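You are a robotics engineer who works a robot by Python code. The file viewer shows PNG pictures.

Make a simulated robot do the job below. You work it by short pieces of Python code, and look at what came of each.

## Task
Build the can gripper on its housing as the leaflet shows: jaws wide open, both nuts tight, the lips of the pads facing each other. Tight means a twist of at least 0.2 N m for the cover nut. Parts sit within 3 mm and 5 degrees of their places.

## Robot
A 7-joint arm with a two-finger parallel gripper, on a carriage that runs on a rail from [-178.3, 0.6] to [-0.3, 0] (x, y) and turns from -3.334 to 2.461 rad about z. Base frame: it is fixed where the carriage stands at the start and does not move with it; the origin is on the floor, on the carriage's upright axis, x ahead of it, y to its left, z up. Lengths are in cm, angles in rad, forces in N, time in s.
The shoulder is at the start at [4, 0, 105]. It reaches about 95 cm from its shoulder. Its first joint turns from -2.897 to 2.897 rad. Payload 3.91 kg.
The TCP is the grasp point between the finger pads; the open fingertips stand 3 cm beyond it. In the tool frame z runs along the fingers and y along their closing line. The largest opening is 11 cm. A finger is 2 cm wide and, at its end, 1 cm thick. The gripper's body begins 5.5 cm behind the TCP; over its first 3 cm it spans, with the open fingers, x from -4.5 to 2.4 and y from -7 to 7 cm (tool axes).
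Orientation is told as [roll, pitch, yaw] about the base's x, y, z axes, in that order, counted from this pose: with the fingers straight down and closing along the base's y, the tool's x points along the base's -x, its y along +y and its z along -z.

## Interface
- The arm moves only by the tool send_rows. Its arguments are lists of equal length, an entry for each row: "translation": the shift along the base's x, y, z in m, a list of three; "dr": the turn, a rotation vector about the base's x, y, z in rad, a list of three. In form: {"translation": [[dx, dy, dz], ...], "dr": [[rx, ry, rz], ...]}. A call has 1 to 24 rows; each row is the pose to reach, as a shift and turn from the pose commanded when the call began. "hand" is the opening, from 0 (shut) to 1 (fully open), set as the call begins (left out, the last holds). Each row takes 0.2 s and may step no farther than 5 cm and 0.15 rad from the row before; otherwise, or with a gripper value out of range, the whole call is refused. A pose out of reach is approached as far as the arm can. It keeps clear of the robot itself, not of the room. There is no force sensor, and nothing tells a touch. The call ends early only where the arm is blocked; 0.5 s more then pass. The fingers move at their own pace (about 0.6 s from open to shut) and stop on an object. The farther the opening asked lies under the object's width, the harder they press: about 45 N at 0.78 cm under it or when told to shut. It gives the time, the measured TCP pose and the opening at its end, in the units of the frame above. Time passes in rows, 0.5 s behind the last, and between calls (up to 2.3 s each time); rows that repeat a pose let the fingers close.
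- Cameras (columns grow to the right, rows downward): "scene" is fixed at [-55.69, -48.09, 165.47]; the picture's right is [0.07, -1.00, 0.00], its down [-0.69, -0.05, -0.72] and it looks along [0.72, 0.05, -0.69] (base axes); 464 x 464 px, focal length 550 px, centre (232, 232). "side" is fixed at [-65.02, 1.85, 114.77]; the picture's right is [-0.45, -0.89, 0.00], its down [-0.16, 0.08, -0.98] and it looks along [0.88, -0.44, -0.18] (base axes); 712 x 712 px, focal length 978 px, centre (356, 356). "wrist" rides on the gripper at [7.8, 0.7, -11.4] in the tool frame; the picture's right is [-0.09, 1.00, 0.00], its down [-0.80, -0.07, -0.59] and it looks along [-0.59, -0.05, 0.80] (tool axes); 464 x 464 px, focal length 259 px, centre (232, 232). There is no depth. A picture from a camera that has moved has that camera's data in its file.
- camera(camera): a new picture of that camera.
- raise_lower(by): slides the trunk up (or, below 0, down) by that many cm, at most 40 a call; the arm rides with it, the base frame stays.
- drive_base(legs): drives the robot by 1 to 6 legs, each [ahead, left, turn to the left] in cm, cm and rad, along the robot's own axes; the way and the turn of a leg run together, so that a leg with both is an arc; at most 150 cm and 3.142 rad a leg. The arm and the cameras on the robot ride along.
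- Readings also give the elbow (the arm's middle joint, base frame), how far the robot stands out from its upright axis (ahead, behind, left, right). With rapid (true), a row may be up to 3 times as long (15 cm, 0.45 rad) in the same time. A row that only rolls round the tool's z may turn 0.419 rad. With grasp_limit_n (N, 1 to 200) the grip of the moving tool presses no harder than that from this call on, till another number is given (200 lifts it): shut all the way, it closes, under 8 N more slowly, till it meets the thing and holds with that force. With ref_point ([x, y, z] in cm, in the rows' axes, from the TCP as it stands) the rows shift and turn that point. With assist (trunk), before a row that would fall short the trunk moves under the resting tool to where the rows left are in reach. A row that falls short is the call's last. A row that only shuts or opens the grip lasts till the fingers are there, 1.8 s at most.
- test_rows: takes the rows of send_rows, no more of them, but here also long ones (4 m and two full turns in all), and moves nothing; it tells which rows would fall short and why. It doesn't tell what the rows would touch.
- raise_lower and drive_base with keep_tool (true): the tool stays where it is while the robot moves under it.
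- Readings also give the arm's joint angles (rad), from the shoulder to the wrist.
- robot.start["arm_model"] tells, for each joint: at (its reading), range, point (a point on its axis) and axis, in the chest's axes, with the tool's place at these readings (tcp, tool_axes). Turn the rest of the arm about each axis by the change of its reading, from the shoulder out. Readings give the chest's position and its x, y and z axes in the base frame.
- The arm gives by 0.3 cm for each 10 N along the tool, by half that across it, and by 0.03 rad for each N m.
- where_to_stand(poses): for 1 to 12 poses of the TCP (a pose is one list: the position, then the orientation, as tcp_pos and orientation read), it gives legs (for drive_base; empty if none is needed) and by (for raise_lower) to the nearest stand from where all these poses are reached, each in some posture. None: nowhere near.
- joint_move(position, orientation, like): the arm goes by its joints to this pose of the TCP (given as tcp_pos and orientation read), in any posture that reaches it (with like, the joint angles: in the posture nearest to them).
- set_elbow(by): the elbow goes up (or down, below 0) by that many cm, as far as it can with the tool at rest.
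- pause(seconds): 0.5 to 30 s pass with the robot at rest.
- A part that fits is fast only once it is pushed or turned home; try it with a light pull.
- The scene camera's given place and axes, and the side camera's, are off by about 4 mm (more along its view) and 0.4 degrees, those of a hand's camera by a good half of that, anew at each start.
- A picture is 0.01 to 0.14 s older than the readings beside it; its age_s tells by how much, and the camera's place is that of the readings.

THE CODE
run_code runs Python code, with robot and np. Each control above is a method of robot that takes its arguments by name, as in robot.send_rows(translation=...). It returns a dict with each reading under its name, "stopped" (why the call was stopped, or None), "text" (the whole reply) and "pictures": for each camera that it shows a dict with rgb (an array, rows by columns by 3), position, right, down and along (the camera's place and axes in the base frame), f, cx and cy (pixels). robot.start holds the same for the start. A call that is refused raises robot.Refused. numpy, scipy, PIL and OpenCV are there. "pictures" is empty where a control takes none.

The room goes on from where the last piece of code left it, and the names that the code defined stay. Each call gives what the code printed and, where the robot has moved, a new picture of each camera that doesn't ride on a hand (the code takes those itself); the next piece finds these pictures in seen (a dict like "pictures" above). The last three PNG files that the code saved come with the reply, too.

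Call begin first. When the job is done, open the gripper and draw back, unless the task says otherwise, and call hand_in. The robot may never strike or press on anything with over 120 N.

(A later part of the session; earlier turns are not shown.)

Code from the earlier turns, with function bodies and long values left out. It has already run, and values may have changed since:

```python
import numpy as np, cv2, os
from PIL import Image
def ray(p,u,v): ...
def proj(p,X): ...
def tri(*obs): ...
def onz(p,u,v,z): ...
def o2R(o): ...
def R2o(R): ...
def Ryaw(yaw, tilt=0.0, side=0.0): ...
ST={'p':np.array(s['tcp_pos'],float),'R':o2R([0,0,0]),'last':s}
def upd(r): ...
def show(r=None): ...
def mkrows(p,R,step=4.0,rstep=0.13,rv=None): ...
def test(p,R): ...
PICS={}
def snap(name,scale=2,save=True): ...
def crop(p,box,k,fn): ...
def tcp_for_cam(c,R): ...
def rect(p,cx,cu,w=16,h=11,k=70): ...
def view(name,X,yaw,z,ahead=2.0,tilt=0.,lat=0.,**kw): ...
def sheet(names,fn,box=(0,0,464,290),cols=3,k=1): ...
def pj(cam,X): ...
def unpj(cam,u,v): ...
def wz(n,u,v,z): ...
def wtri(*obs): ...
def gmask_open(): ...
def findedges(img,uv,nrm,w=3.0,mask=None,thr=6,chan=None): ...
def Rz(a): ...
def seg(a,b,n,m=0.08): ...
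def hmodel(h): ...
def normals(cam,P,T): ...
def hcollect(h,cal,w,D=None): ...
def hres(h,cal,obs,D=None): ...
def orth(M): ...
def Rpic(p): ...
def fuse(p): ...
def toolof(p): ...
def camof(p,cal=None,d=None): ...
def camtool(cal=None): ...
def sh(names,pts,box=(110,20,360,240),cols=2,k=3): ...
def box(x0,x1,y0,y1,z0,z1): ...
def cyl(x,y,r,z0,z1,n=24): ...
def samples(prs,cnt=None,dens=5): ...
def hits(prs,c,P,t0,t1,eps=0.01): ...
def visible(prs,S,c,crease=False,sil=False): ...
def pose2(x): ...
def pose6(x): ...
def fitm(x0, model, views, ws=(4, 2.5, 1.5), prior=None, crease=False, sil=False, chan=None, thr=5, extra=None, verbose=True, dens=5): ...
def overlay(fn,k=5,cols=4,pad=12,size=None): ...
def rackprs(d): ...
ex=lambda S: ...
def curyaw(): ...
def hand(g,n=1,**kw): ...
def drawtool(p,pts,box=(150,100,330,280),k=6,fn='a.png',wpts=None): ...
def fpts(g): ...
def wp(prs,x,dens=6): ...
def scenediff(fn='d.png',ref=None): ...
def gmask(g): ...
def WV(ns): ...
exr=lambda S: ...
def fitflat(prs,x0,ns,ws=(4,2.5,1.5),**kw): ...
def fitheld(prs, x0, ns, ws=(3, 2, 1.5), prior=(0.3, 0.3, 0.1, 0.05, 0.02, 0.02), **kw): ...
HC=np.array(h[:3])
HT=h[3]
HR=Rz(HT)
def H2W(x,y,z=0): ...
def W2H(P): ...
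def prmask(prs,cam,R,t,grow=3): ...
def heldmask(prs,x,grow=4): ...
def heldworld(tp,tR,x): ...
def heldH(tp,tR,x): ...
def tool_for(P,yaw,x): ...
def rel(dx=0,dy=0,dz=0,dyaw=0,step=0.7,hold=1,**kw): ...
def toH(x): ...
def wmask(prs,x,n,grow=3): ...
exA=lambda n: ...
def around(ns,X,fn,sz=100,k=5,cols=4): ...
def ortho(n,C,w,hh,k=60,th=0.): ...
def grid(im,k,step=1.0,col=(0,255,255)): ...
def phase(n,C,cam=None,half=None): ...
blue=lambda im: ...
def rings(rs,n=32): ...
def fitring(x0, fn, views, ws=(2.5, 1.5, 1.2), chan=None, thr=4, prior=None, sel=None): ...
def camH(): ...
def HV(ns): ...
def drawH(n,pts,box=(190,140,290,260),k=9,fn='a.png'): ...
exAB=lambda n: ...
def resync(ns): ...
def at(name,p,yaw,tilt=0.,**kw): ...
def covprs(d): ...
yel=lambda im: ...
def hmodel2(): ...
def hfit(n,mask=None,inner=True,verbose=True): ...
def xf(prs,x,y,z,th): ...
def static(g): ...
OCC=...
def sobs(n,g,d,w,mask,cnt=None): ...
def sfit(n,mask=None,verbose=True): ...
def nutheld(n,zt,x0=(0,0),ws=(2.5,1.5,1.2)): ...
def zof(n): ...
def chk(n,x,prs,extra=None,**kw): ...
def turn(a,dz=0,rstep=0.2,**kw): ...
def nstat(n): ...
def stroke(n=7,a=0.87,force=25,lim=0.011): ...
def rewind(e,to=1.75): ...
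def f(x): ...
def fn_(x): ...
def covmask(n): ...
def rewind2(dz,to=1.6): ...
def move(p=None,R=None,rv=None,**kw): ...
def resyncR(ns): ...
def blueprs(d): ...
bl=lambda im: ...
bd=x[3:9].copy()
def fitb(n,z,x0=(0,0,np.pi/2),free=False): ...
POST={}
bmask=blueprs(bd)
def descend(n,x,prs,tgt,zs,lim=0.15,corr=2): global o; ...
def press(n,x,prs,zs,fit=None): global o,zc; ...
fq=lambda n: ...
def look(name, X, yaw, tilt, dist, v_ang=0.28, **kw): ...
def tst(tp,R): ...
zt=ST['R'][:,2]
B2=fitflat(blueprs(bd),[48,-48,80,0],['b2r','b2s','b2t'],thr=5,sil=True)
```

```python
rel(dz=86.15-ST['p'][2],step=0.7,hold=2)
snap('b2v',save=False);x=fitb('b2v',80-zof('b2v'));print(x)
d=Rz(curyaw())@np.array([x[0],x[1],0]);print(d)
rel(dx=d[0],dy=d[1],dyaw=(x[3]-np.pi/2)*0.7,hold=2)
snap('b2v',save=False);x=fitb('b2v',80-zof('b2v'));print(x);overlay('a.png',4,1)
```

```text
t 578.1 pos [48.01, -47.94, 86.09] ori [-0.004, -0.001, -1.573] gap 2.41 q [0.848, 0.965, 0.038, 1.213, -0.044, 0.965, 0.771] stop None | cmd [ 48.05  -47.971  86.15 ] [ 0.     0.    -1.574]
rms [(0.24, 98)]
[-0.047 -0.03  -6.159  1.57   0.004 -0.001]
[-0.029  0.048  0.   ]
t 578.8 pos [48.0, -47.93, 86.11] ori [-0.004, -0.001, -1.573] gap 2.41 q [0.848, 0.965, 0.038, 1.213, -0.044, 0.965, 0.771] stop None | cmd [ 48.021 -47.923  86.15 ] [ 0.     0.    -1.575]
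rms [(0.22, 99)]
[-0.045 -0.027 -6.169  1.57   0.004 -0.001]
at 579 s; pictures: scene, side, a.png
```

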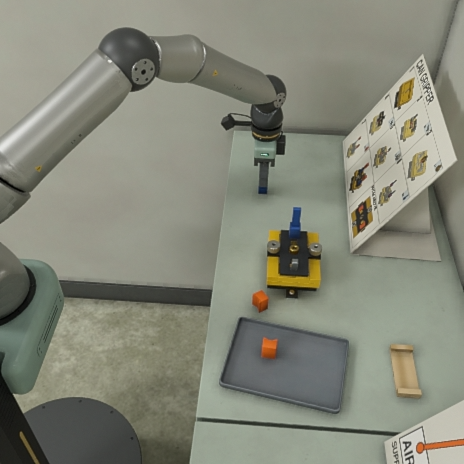

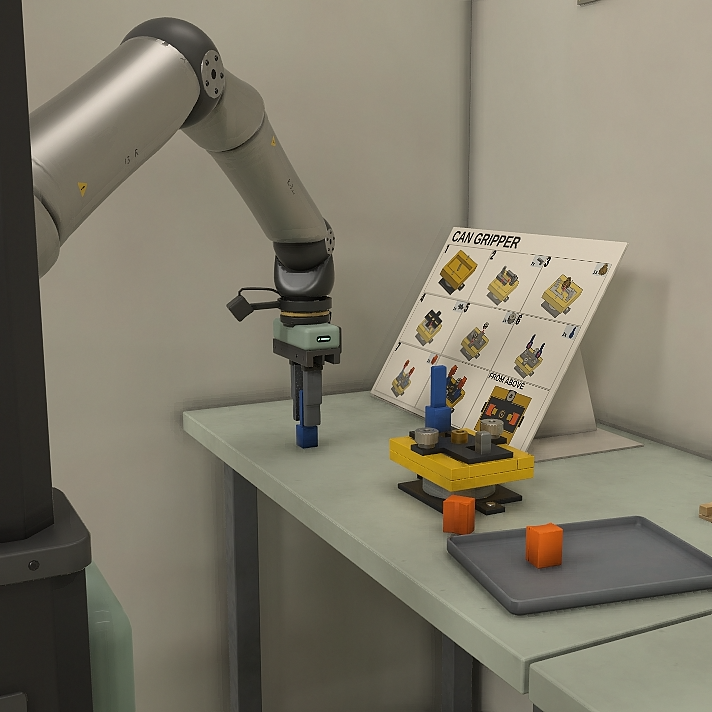

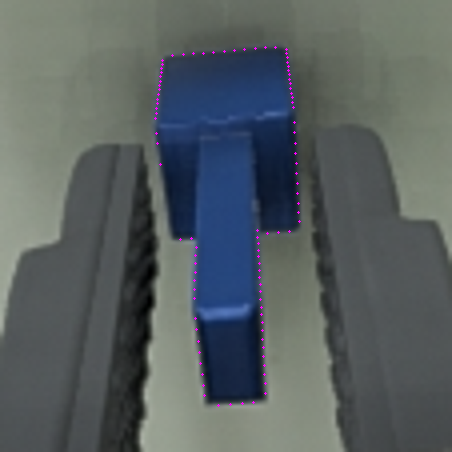

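```python
hand(0,n=6,grasp_limit_n=40)
snap('b2w',save=False);print(fitb('b2w',80-zof('b2w')))
rel(dz=2,step=0.4);rel(dz=6,step=1.5)
snap('b2x',save=False);HBl=fitb('b2x',-6.15);print(HBl);print(fitb('b2x',-6.15,free=True));overlay('a.png',4,1)
print(POST)
```

```text
t 580.8 pos [48.0, -47.94, 86.11] ori [-0.004, -0.001, -1.573] gap 0.7 q [0.848, 0.965, 0.038, 1.213, -0.044, 0.965, 0.771] stop None | cmd [ 48.021 -47.923  86.15 ] [ 0.     0.    -1.575]
rms [(0.17, 41)]
[-0.049 -0.002 -6.166  1.572 -0.    -0.   ]
t 582.2 pos [48.0, -47.9, 88.13] ori [-0.004, -0.001, -1.573] gap 0.7 q [0.846, 0.934, 0.037, 1.213, -0.04, 0.995, 0.77] stop None | cmd [ 48.021 -47.923  88.15 ] [ 0.     0.    -1.575]
t 583.4 pos [48.02, -47.8, 94.15] ori [-0.004, -0.001, -1.573] gap 0.7 q [0.862, 0.855, 0.065, 1.185, -0.059, 1.103, 0.78] stop None | cmd [ 48.021 -47.923  94.15 ] [ 0.     0.    -1.575]
rms [(0.14, 41)]
[-0.046  0.001 -6.163  1.571 -0.    -0.   ]
rms [(0.13, 41)]
[-0.044 -0.001 -6.156  1.571 -0.001 -0.004]
{'A': array([ 4.617, -0.016,  2.791, -0.002,  0.596,  0.613]), 'B': array([-4.504, -0.027,  2.801, -0.013,  0.608,  0.6  ])}
at 583 s; pictures: scene, side, a.png
```

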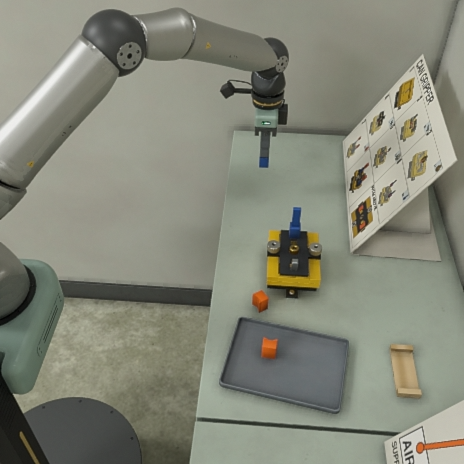

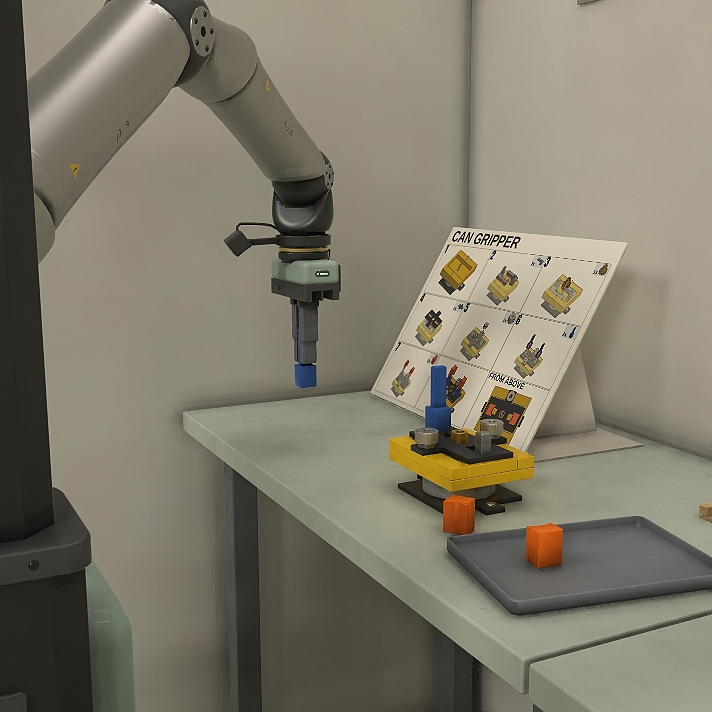

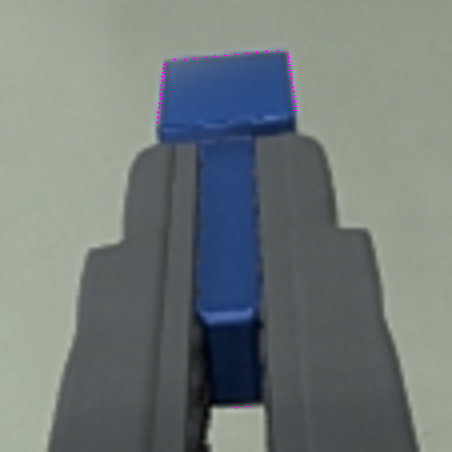

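```python
OCC=list(OCC)+list(xf(blueprs(bd),4.617,-0.016,0.93,0))
PB=POST['B']
tp,tR=tool_for(H2W(PB[0],PB[1],6.0),HT,HBl*[1,1,1,1,0,0]);print(tp)
move(np.array([47,-47,102.5]),tR,step=2,hold=0)
move(np.array([tp[0],-47,102.5]),tR,step=2.5,hold=0)
move(np.array([tp[0],tp[1],102.5]),tR,step=1.5,hold=1)
move(tp,tR,step=1,hold=2)
o=chk('b2y',HBl,bmask)
crop(PICS['b2y'],(100,60,364,324),4,'a.png')
```

```text
[ 17.707 -54.873  97.456]
t 584.9 pos [46.98, -47.13, 102.39] ori [-0.004, -0.001, -1.573] gap 0.7 q [0.86, 0.742, 0.058, 1.157, -0.045, 1.244, 0.77] stop None | cmd [ 47.  -47.  102.5] [ 0.     0.    -1.576]
t 587.8 pos [17.68, -46.95, 102.47] ori [-0.002, -0.001, -1.573] gap 0.7 q [1.272, 0.358, -0.017, 1.803, 0.003, 0.979, 0.281] stop None | cmd [ 17.707 -47.    102.5  ] [ 0.     0.    -1.576]
t 589.5 pos [17.68, -54.86, 102.41] ori [-0.004, -0.001, -1.573] gap 0.7 q [1.323, 0.541, -0.005, 1.506, -0.002, 1.093, 0.246] stop None | cmd [ 17.707 -54.873 102.5  ] [ 0.     0.    -1.576]
t 591.2 pos [17.65, -54.85, 97.47] ori [-0.004, -0.001, -1.573] gap 0.7 q [1.316, 0.597, -0.012, 1.564, 0.003, 0.981, 0.244] stop None | cmd [ 17.707 -54.873  97.456] [ 0.     0.    -1.576]
sfit n 171 rms 0.32 tool in H [-4.503 -0.051 12.168] ori [-0.004 -0.002 -1.567] true-cmd [0.002 0.023 0.005]
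  held in H [-4.526 -0.016  6.005 -0.002  0.004  0.004]
at 591 s; pictures: scene, side, a.png
```

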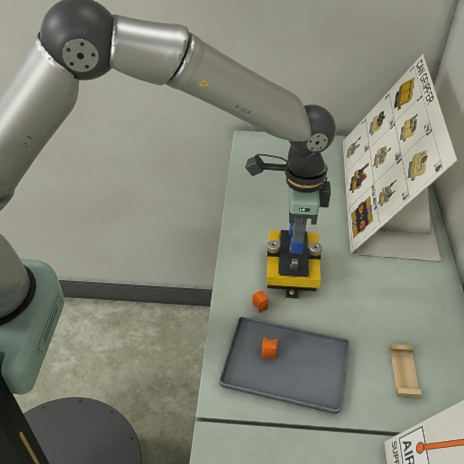

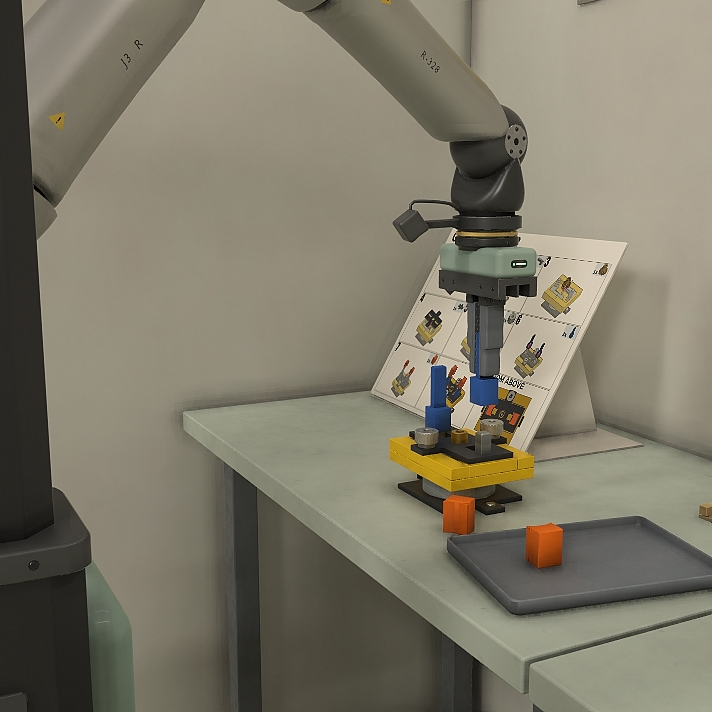

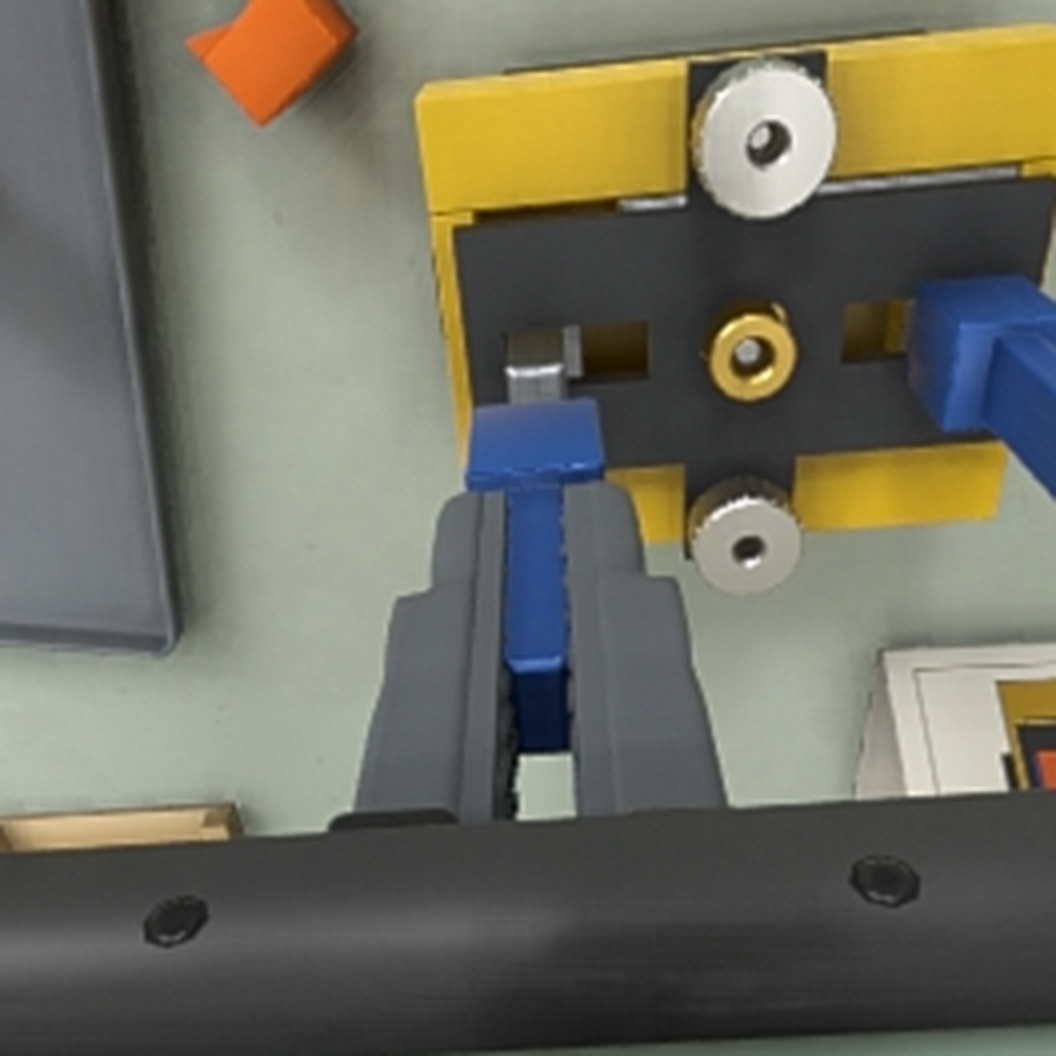

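```python
from PIL import ImageDraw
def drawpts(n,P,boxx,k,fn,lines=None):
    p=PICS[n];cam=camof(p,None,p.get('d')) if p.get('d') is not None else camof(p)
    im=Image.fromarray(p['rgb']).crop(boxx).resize(((boxx[2]-boxx[0])*k,(boxx[3]-boxx[1])*k),Image.BICUBIC);dr=ImageDraw.Draw(im)
    uv=(pj(cam,np.array(P))-np.array(boxx[:2]))*k
    for u,v in uv: dr.ellipse((u-2,v-2,u+2,v+2),fill=(255,0,255))
    im.save(fn)
P=[H2W(PB[0]+a*0.6,PB[1]+b*0.6,z) for a in(-1,1) for b in(-1,1) for z in (0.76,1.5,2.2,2.8)]
drawpts('b2y',P,(205,120,275,190),14,'a.png')
rel(dx=PB[0]-o[0],dy=PB[1]-o[1],dz=3.3-o[2],step=0.5,hold=2)
o=chk('b2z',HBl,bmask)
drawpts('b2z',P,(195,130,285,220),10,'b.png')
```

```text
t 592.9 pos [17.59, -54.94, 94.71] ori [-0.004, -0.001, -1.573] gap 0.7 q [1.314, 0.632, -0.016, 1.587, 0.007, 0.922, 0.243] stop None | cmd [ 17.729 -54.885  94.75 ] [ 0.     0.    -1.576]
sfit n 158 rms 0.26 tool in H [-4.508 -0.042  9.427] ori [-0.004 -0.001 -1.566] true-cmd [-0.025  0.043 -0.03 ]
  held in H [-4.533  0.     3.264 -0.001  0.004  0.005]
at 593 s; pictures: scene, side, a.png, b.png
```

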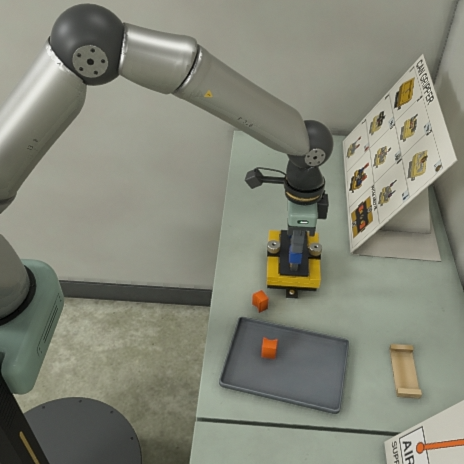

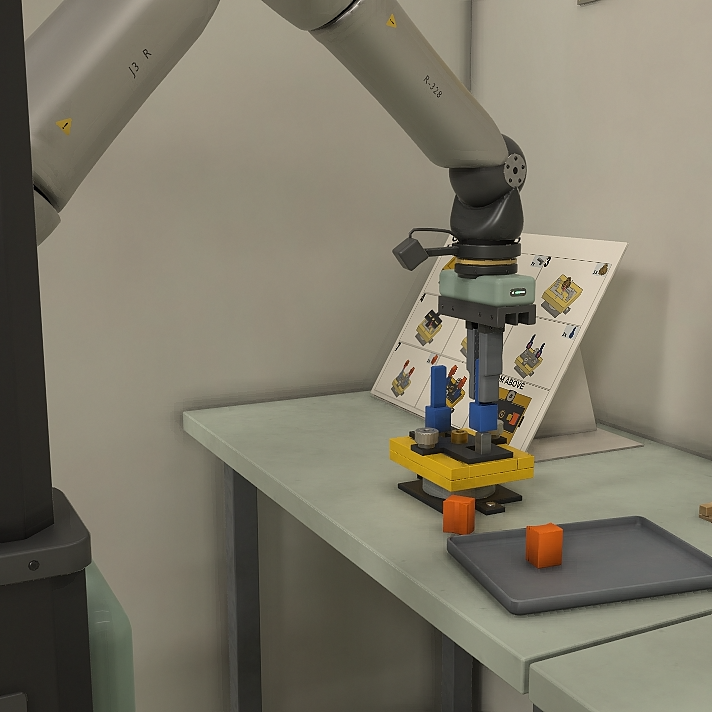

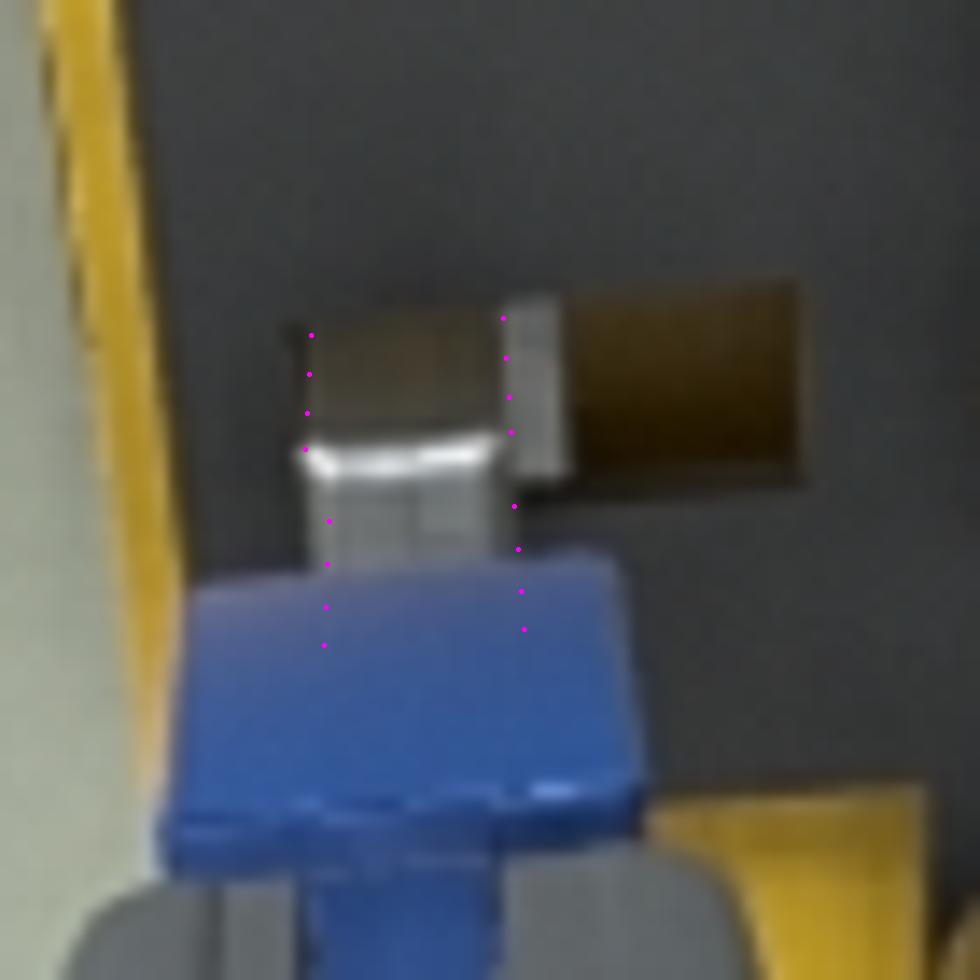

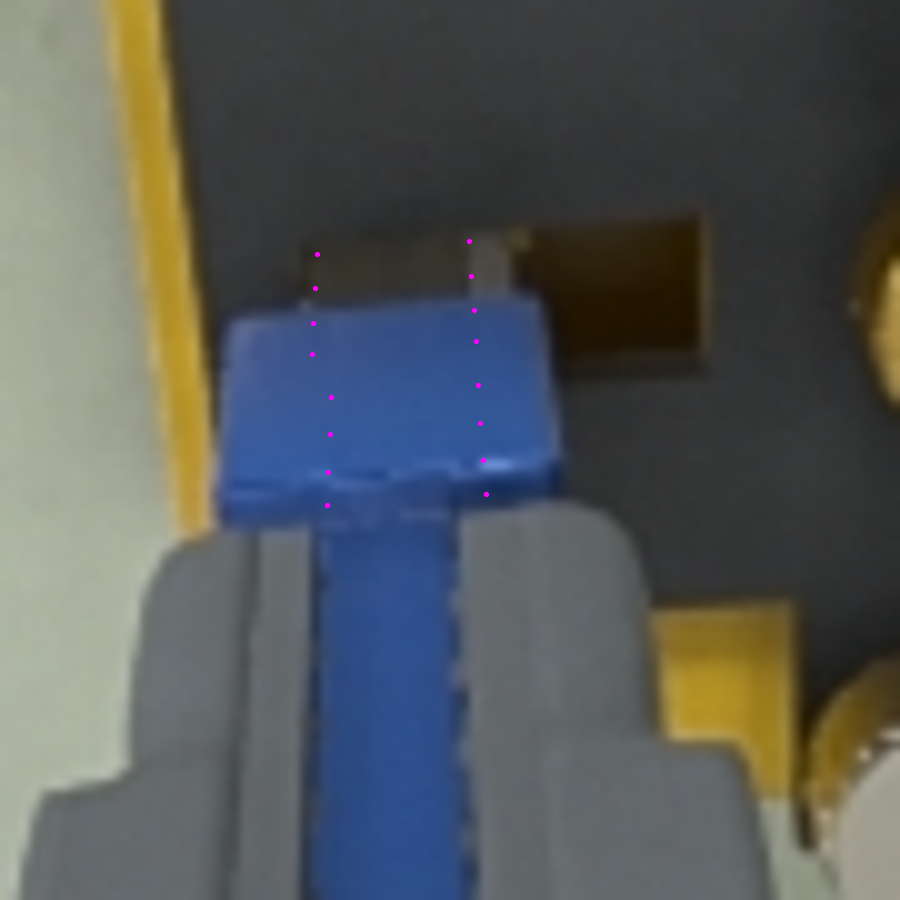

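```python
zc=descend('b2z',HBl,bmask,np.array([-4.535,-0.02]),[3.05,2.9,2.65,2.4,2.1,1.8,1.5,1.25,1.05,0.9,0.75])
print(fq('b2z'))
crop(PICS['b2z'],(150,100,350,300),4,'a.png')
```

```text
zc 3.05 [-4.526 -0.069  3.113 -0.002  0.005  0.005] true-cmd [-0.012 -0.004  0.032] None
zc 2.90 [-4.532  0.027  2.92  -0.002  0.004  0.005] true-cmd [-0.014  0.053 -0.011] None
zc 2.65 [-4.519  0.016  2.713 -0.003  0.004  0.005] true-cmd [-0.005  0.048  0.033] None
zc 2.40 [-4.513 -0.012  2.446 -0.002  0.004  0.005] true-cmd [0.004 0.015 0.016] None
zc 2.10 [-4.517 -0.014  2.142 -0.002  0.004  0.005] true-cmd [0.001 0.011 0.012] None
zc 1.80 [-4.517 -0.009  1.859 -0.001  0.004  0.005] true-cmd [0.001 0.013 0.029] None
zc 1.50 [-4.513 -0.019  1.529 -0.002  0.005  0.005] true-cmd [ 0.006  0.004 -0.001] None
zc 1.25 [-4.508 -0.026  1.299 -0.002  0.004  0.005] true-cmd [0.009 0.002 0.019] None
zc 1.05 [-4.506 -0.033  1.065 -0.002  0.004  0.005] true-cmd [ 0.01  -0.007 -0.016] None
zc 0.90 [-4.507 -0.033  0.957 -0.002  0.005  0.005] true-cmd [ 0.012 -0.008  0.027] None
zc 0.75 [-4.514 -0.032  0.912 -0.002  0.003  0.005] true-cmd [-0.006 -0.006  0.131] None
resists
[-0.062 -0.013 -6.159  1.568 -0.    -0.001]
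at 600 s; pictures: scene, side, a.png
```

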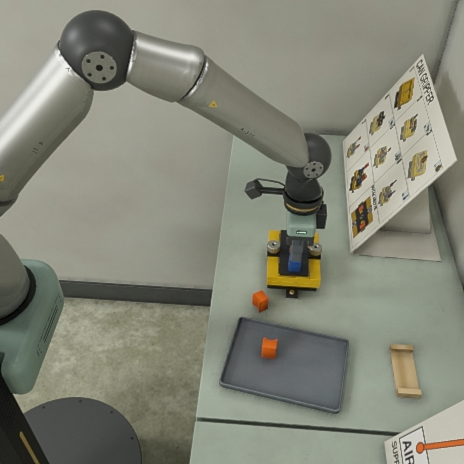

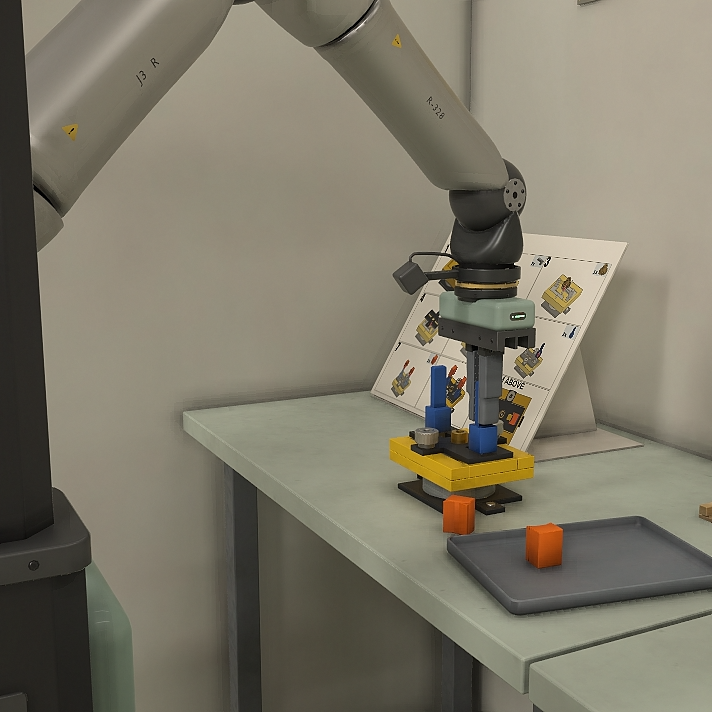

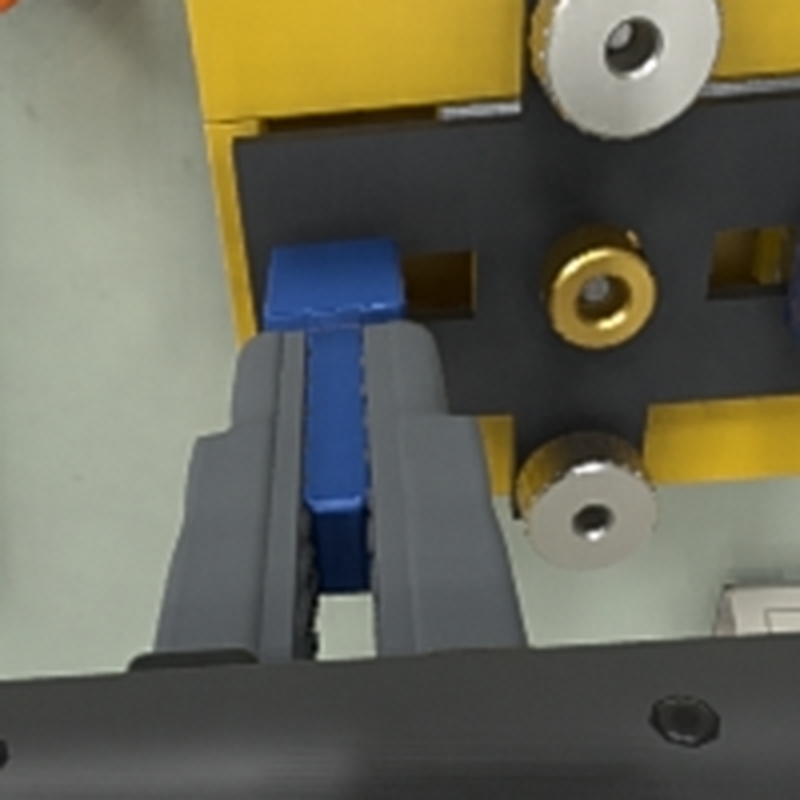

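```python
press('b2z',HBl,bmask,[0.6,0.45,0.3,0.15],fq)
print('pull');press('b2z',HBl,bmask,[0.6,0.9,1.05,1.15,1.25],fq)
print('back');press('b2z',HBl,bmask,[0.8,0.92],fq)
```

```text
zc 0.60 [-4.513 -0.032  0.908 -0.002  0.003  0.005] true-cmd [-0.003 -0.006  0.278] None [-0.063 -0.013 -6.161  1.569]
zc 0.45 [-4.512 -0.03   0.911 -0.003  0.003  0.005] true-cmd [-0.002  0.002  0.431] None [-0.064 -0.014 -6.159  1.569]
!! off by [-0.    -0.078  0.554] []
zc 0.30 [-4.511 -0.031  0.91  -0.003  0.003  0.005] true-cmd [-0.001  0.003  0.58 ] None [-0.064 -0.012 -6.158  1.57 ]
!! off by [-0.    -0.078  0.704] []
zc 0.15 [-4.51  -0.031  0.91  -0.003  0.003  0.005] true-cmd [-0.001  0.002  0.73 ] None [-0.061 -0.015 -6.163  1.568]
pull
zc 0.60 [-4.511 -0.032  0.914 -0.003  0.003  0.005] true-cmd [-0.003 -0.001  0.284] None [-0.063 -0.015 -6.158  1.567]
zc 0.90 [-4.51  -0.034  0.914 -0.002  0.003  0.005] true-cmd [-0.002 -0.009 -0.016] None [-0.063 -0.013 -6.158  1.568]
zc 1.05 [-4.518 -0.007  0.962 -0.     0.005  0.005] true-cmd [ 0.005  0.009 -0.118] None [-0.065 -0.016 -6.158  1.566]
zc 1.15 [-4.517 -0.006  0.966 -0.001  0.005  0.005] true-cmd [ 0.006  0.016 -0.214] None [-0.066 -0.012 -6.155  1.569]
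zc 1.25 [-4.505 -0.043  1.324 -0.004  0.005  0.005] true-cmd [ 0.016 -0.004  0.044] None [-0.08  -0.007 -6.132  1.564]
back
zc 0.80 [-4.508 -0.042  0.895 -0.002  0.004  0.005] true-cmd [ 0.01  -0.019  0.065] None [-0.063 -0.016 -6.158  1.566]
zc 0.92 [-4.509 -0.036  0.972 -0.002  0.005  0.005] true-cmd [ 0.011 -0.01   0.022] None [-0.065 -0.013 -6.156  1.568]
at 608 s; pictures: scene, side
```

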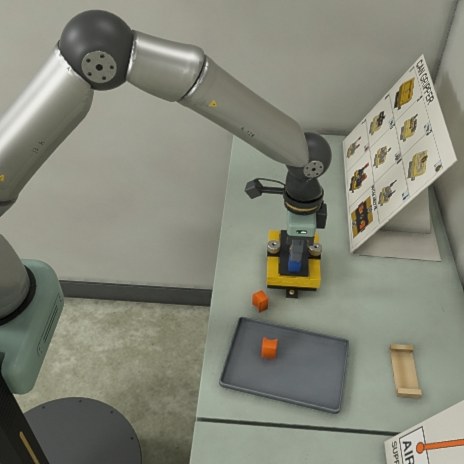

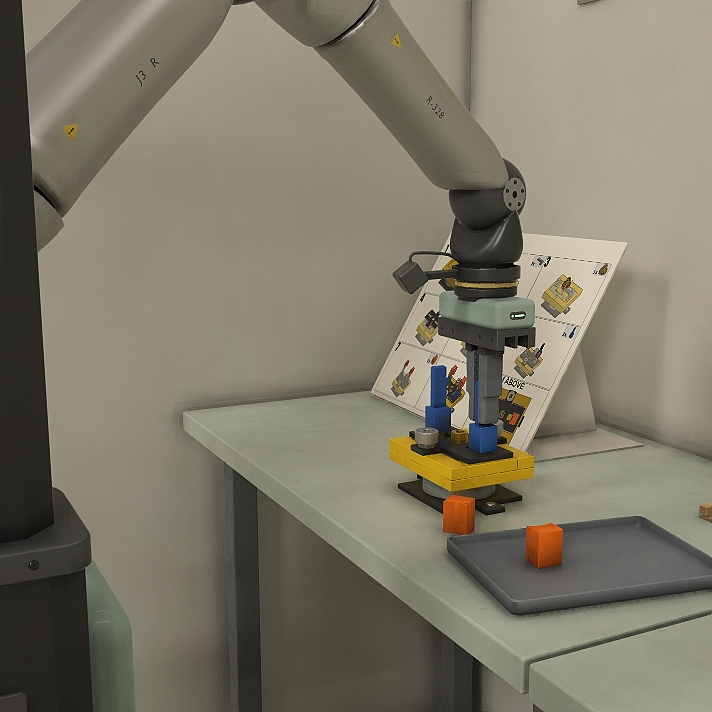

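```python
press('b2z',HBl,bmask,[0.6,0.3,0.15],fq)
print('pull');press('b2z',HBl,bmask,[0.6,0.9,1.0,1.08],fq)
print('back');press('b2z',HBl,bmask,[0.8,0.4,0.7,0.88],fq)
```

```text
zc 0.60 [-4.507 -0.051  0.892 -0.003  0.004  0.005] true-cmd [ 0.009 -0.018  0.262] None [-0.065 -0.012 -6.155  1.568]
!! off by [-0.03  -0.038  0.454] []
zc 0.30 [-4.507 -0.059  0.882 -0.005  0.003  0.005] true-cmd [ 0.004 -0.016  0.552] None [-0.064 -0.014 -6.158  1.569]
!! off by [-0.03  -0.038  0.604] []
zc 0.15 [-4.506 -0.058  0.88  -0.004  0.003  0.005] true-cmd [ 0.006 -0.017  0.7  ] None [-0.065 -0.014 -6.155  1.567]
pull
zc 0.60 [-4.506 -0.055  0.892 -0.002  0.005  0.005] true-cmd [ 0.013 -0.028  0.261] None [-0.063 -0.013 -6.157  1.568]
zc 0.90 [-4.512  0.028  0.891 -0.002  0.004  0.005] true-cmd [ 0.005  0.054 -0.039] None [-0.065 -0.015 -6.155  1.566]
zc 1.00 [-4.51   0.034  0.98  -0.002  0.004  0.005] true-cmd [ 0.008  0.062 -0.05 ] None [-0.065 -0.017 -6.157  1.566]
zc 1.08 [-4.508  0.035  1.082 -0.003  0.004  0.005] true-cmd [ 0.01   0.068 -0.028] None [-0.069 -0.014 -6.152  1.566]
back
zc 0.80 [-4.5   -0.056  0.899 -0.002  0.005  0.005] true-cmd [ 0.02  -0.028  0.068] None [-0.066 -0.013 -6.156  1.569]
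zc 0.40 [-4.496 -0.058  0.891 -0.004  0.004  0.005] true-cmd [ 0.021 -0.019  0.461] None [-0.065 -0.015 -6.154  1.566]
zc 0.70 [-4.498 -0.059  0.892 -0.003  0.004  0.005] true-cmd [ 0.02  -0.029  0.162] None [-0.065 -0.013 -6.157  1.569]
zc 0.88 [-4.507  0.019  0.893 -0.003  0.004  0.005] true-cmd [ 0.011  0.053 -0.018] None [-0.063 -0.015 -6.158  1.568]
at 617 s; pictures: scene, side
```

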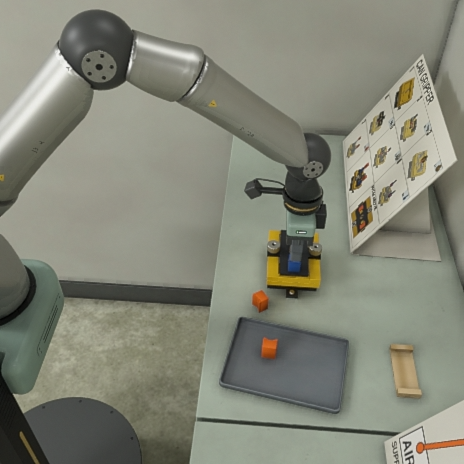

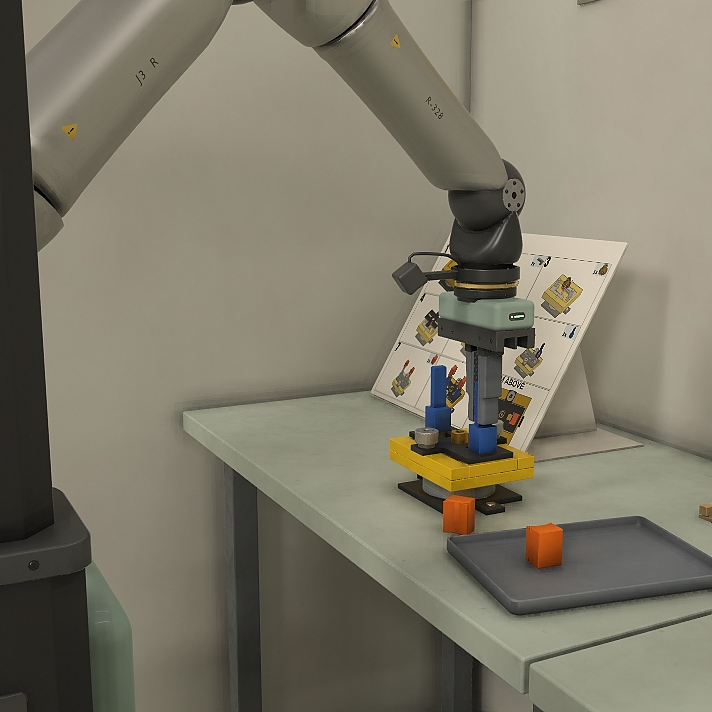

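```python
rel(dz=3.4-zc,step=0.3,hold=3)
o=chk('b2z',HBl,bmask);print(fq('b2z'))
zc=descend('b2z',HBl,bmask,np.array([-4.52,-0.02]),[3.05,2.9,2.5,2.0,1.5,1.25,1.05,0.9,0.75])
press('b2z',HBl,bmask,[0.5,0.3,0.15],fq)
print('pull');press('b2z',HBl,bmask,[0.6,0.9,1.0,1.07],fq)
print('back');press('b2z',HBl,bmask,[0.88],fq)
```

```text
t 619.7 pos [17.8, -54.77, 94.84] ori [-0.004, -0.002, -1.571] gap 0.7 q [1.304, 0.63, -0.028, 1.587, 0.016, 0.925, 0.236] stop None | cmd [ 17.72  -54.862  94.886] [ 0.     0.    -1.576]
sfit n 159 rms 0.30 tool in H [-4.476 -0.031  9.581] ori [-0.004 -0.002 -1.566] true-cmd [ 0.017  0.031 -0.011]
  held in H [-4.498  0.003  3.419 -0.002  0.004  0.005]
[-0.082 -0.009 -6.132  1.56  -0.    -0.001]
zc 3.05 [-4.492 -0.043  3.123 -0.003  0.004  0.005] true-cmd [0.043 0.007 0.062] None
zc 2.90 [-4.482 -0.053  2.967 -0.003  0.005  0.005] true-cmd [ 0.078 -0.022  0.055] None
zc 2.50 [-4.542  0.013  2.497 -0.002  0.005  0.005] true-cmd [ 0.017  0.04  -0.014] None
zc 2.00 [-4.53   0.014  2.024 -0.002  0.004  0.005] true-cmd [0.027 0.038 0.012] None
zc 1.50 [-4.522  0.005  1.478 -0.002  0.004  0.005] true-cmd [ 0.034  0.034 -0.033] None
zc 1.25 [-4.518  0.002  1.295 -0.002  0.004  0.005] true-cmd [0.038 0.031 0.033] None
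zc 1.05 [-4.541 -0.004  1.077 -0.003  0.004  0.005] true-cmd [0.017 0.027 0.015] None
zc 0.90 [-4.548 -0.015  0.947 -0.003  0.004  0.005] true-cmd [0.01  0.015 0.035] None
zc 0.75 [-4.555 -0.005  0.913 -0.002  0.003  0.006] true-cmd [-0.008  0.022  0.152] None
resists
zc 0.50 [-4.556 -0.002  0.914 -0.003  0.003  0.006] true-cmd [-0.009  0.033  0.402] None [-0.064 -0.017 -6.159  1.564]
!! off by [-0.07  -0.018  0.633] []
zc 0.30 [-4.556 -0.003  0.915 -0.003  0.003  0.006] true-cmd [-0.009  0.033  0.604] None [-0.063 -0.015 -6.158  1.566]
!! off by [-0.07  -0.028  0.783] []
zc 0.15 [-4.556 -0.004  0.915 -0.003  0.003  0.006] true-cmd [-0.009  0.031  0.754] None [-0.063 -0.016 -6.16   1.567]
pull
zc 0.60 [-4.554 -0.006  0.914 -0.002  0.003  0.006] true-cmd [-0.008  0.021  0.302] None [-0.063 -0.018 -6.158  1.564]
zc 0.90 [-4.555 -0.006  0.915 -0.002  0.003  0.006] true-cmd [-0.007  0.02   0.004] None [-0.062 -0.017 -6.159  1.566]
zc 1.00 [-4.555  0.013  0.94  -0.002  0.004  0.005] true-cmd [ 0.     0.036 -0.072] None [-0.063 -0.017 -6.159  1.566]
zc 1.07 [-4.564  0.009  0.965 -0.002  0.005  0.005] true-cmd [-0.     0.034 -0.117] None [-0.064 -0.016 -6.159  1.567]
back
zc 0.88 [-4.563 -0.005  0.936 -0.002  0.004  0.005] true-cmd [-0.004  0.023  0.044] None [-0.063 -0.017 -6.158  1.565]
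at 632 s; pictures: scene, side
```

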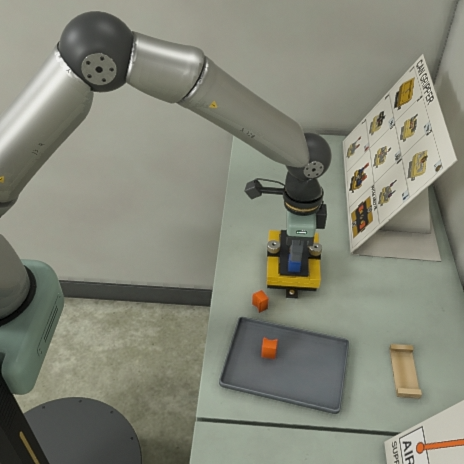

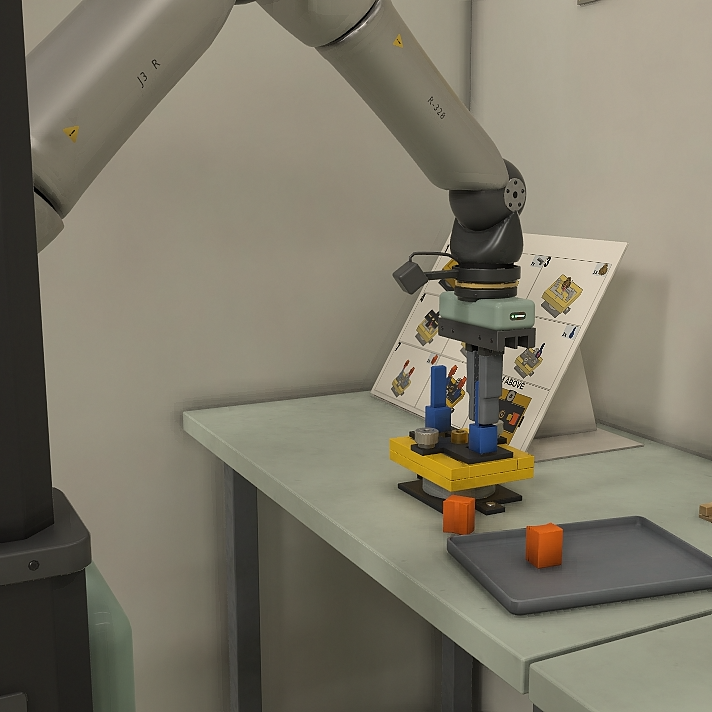

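```python
press('b2z',HBl,bmask,[0.9],fq)
hand(0.22,n=5)
snap('f0',save=False)
rel(dz=7.5,step=0.8,hold=1)
OCC=list(OCC)+list(xf(blueprs(bd),-4.56,-0.01,0.93,0))
snap('f1',save=False);sfit('f1')
rel(dx=4.56,step=1.0,hold=2);snap('f2',save=False);sfit('f2')
rel(dx=4.617,step=1.0,hold=2);snap('f3',save=False);T_=sfit('f3')
sheet(['f1','f2','f3'],'a.png',(82,40,382,340),3,2)
```

```text
zc 0.90 [-4.561 -0.002  0.934 -0.002  0.004  0.005] true-cmd [-0.004  0.026  0.023] None [-0.065 -0.017 -6.156  1.564]
t 634.1 pos [17.65, -54.9, 92.43] ori [-0.004, -0.002, -1.571] gap 2.42 q [1.326, 0.663, 0.002, 1.6, -0.005, 0.874, 0.251] stop None | cmd [ 17.68  -54.862  92.367] [ 0.     0.    -1.576]
t 636.5 pos [17.55, -54.77, 99.93] ori [-0.003, -0.002, -1.571] gap 2.42 q [1.319, 0.565, -0.009, 1.539, 0.002, 1.035, 0.244] stop None | cmd [ 17.68  -54.862  99.867] [ 0.     0.    -1.576]
sfit n 197 rms 0.34 tool in H [-4.524 -0.051 14.608] ori [-0.002 -0.002 -1.567] true-cmd [0.008 0.011 0.034]
t 637.9 pos [22.09, -54.88, 99.77] ori [-0.004, -0.002, -1.571] gap 2.42 q [1.244, 0.599, -0.007, 1.484, 0.0, 1.058, 0.323] stop None | cmd [ 22.24  -54.862  99.867] [ 0.     0.    -1.576]
sfit n 158 rms 0.38 tool in H [ 0.062 -0.051 14.596] ori [-0.004 -0.001 -1.567] true-cmd [ 0.034 -0.01   0.021]
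t 639.5 pos [26.79, -54.76, 99.8] ori [-0.004, -0.002, -1.571] gap 2.42 q [1.171, 0.641, -0.005, 1.412, 0.0, 1.089, 0.396] stop None | cmd [ 26.857 -54.862  99.867] [ 0.     0.    -1.576]
sfit n 193 rms 0.38 tool in H [ 4.639 -0.022 14.587] ori [-0.003 -0.003 -1.568] true-cmd [-0.006 -0.003  0.013]
at 640 s; pictures: scene, side, a.png
```

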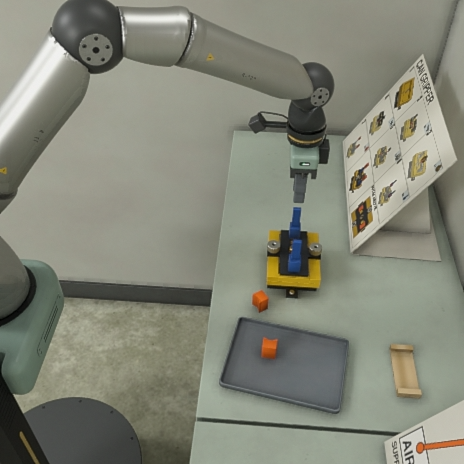

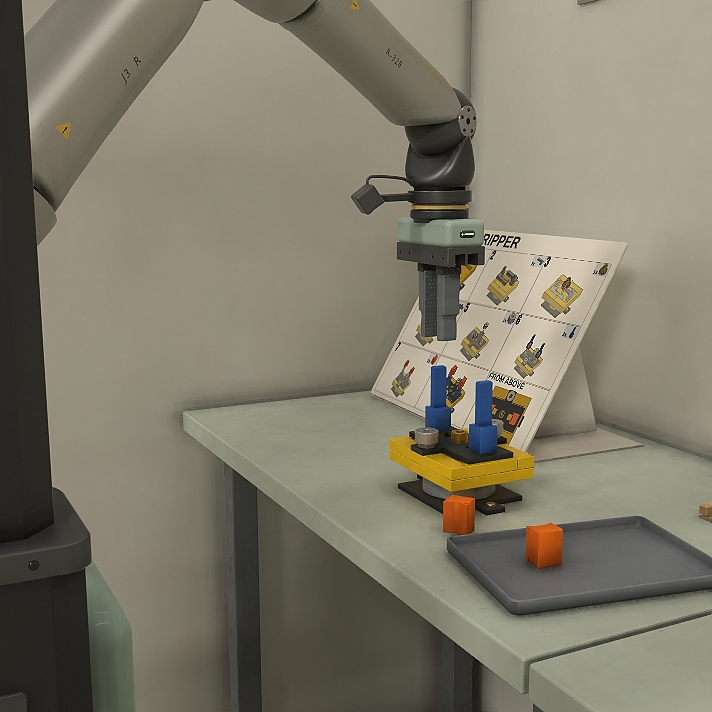

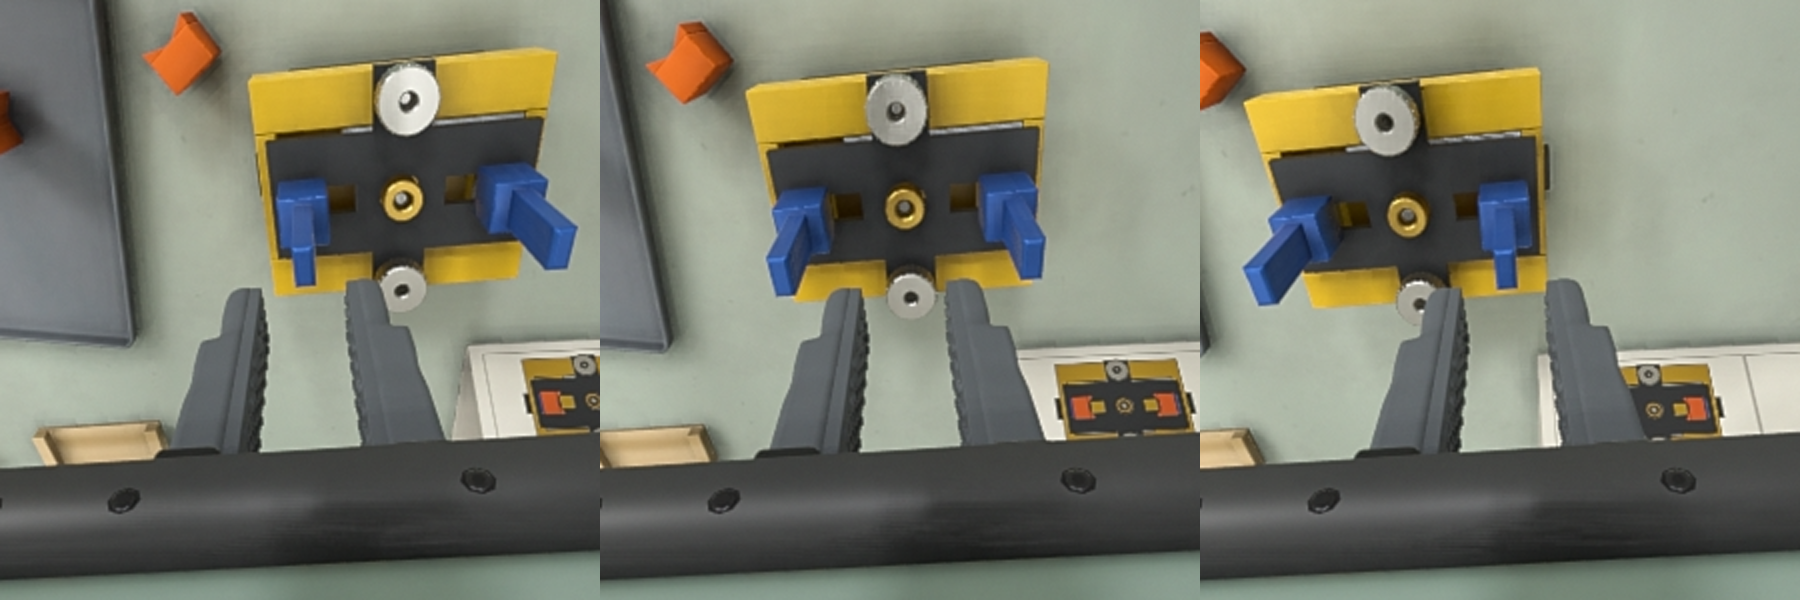

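```python
def fitH(prs,x0,ns,prior=(0.3,0.3,0.1,0.05,0.03,0.03),**kw):
    def mdl(x):
        R,t=pose6(x);return prs,[(HR@R,HR@t+HC)]*len(ns)
    V=[(PICS[n]['rgb'],camof(PICS[n],None,PICS[n].get('d')),gmask(PICS[n]['gap'])) for n in ns]
    return fitm(x0,mdl,V,ws=(3,2,1.5),prior=prior,**kw)
FA=fitH(blueprs(bd),[4.617,-0.016,0.92,0,0,0],['f1','f2','f3'],thr=5,sil=True);print(FA);overlay('a.png',4,3)
FB=fitH(blueprs(bd),[-4.56,-0.016,0.92,0,0,0],['f1','f2','f3'],thr=5,sil=True);print(FB);overlay('b.png',4,3)
```

```text
rms [(0.5, 108), (0.52, 104), (0.32, 100)]
[ 4.655 -0.056  0.907  0.     0.002 -0.003]
rms [(0.37, 100), (0.43, 105), (0.35, 104)]
[-4.577  0.01   0.902  0.004 -0.001  0.003]
at 640 s; pictures: a.png, b.png
```

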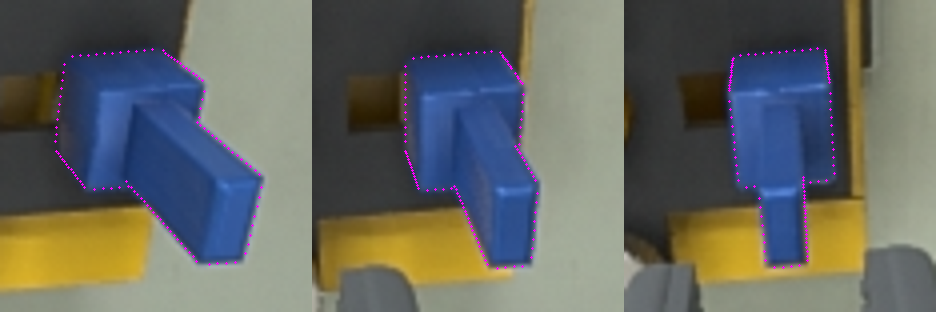

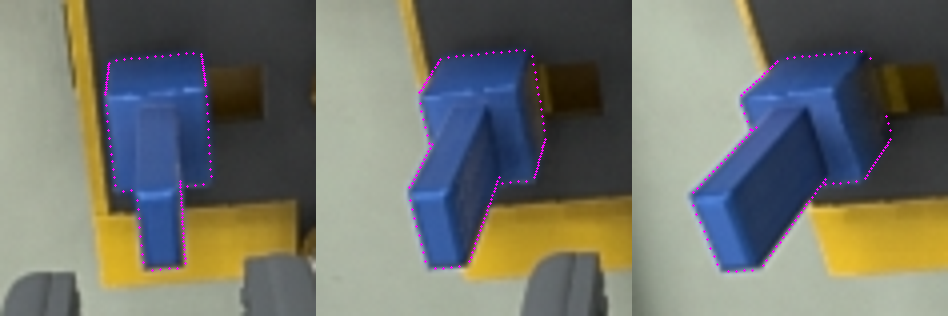

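```python
tgt=H2W(4.635,-0.05,0.91+6.15)
move(np.array([tgt[0],tgt[1],tgt[2]+5]),ST['R'],step=0.8,hold=1)
move(tgt,ST['R'],step=0.7,hold=2)
snap('g0',save=False);x=fitb('g0',-6.15);print(x);print(sfit('g0')[0])
d=Rz(curyaw())@np.array([0,x[1],0]);print(d)
if abs(x[1])>0.025:
    rel(dx=d[0],dy=d[1],hold=2);snap('g0',save=False);x=fitb('g0',-6.15);print(x)
overlay('a.png',4,1)
```

```text
t 640.7 pos [26.85, -54.83, 97.34] ori [-0.003, -0.002, -1.571] gap 2.42 q [1.169, 0.667, -0.009, 1.44, 0.003, 1.033, 0.394] stop None | cmd [ 26.848 -54.894  97.353] [ 0.     0.    -1.576]
t 642.8 pos [26.84, -54.89, 92.33] ori [-0.003, -0.002, -1.571] gap 2.42 q [1.166, 0.73, -0.016, 1.477, 0.009, 0.934, 0.391] stop None | cmd [ 26.848 -54.894  92.353] [ 0.     0.    -1.576]
rms [(0.26, 99)]
[ 0.023  0.024 -6.147  1.564  0.002 -0.001]
sfit n 160 rms 0.38 tool in H [ 4.633 -0.008  7.104] ori [-0.004 -0.002 -1.568] true-cmd [-0.002  0.042  0.044]
[ 26.846 -54.852  92.397]
[ 0.024 -0.     0.   ]
at 643 s; pictures: scene, side, a.png
```

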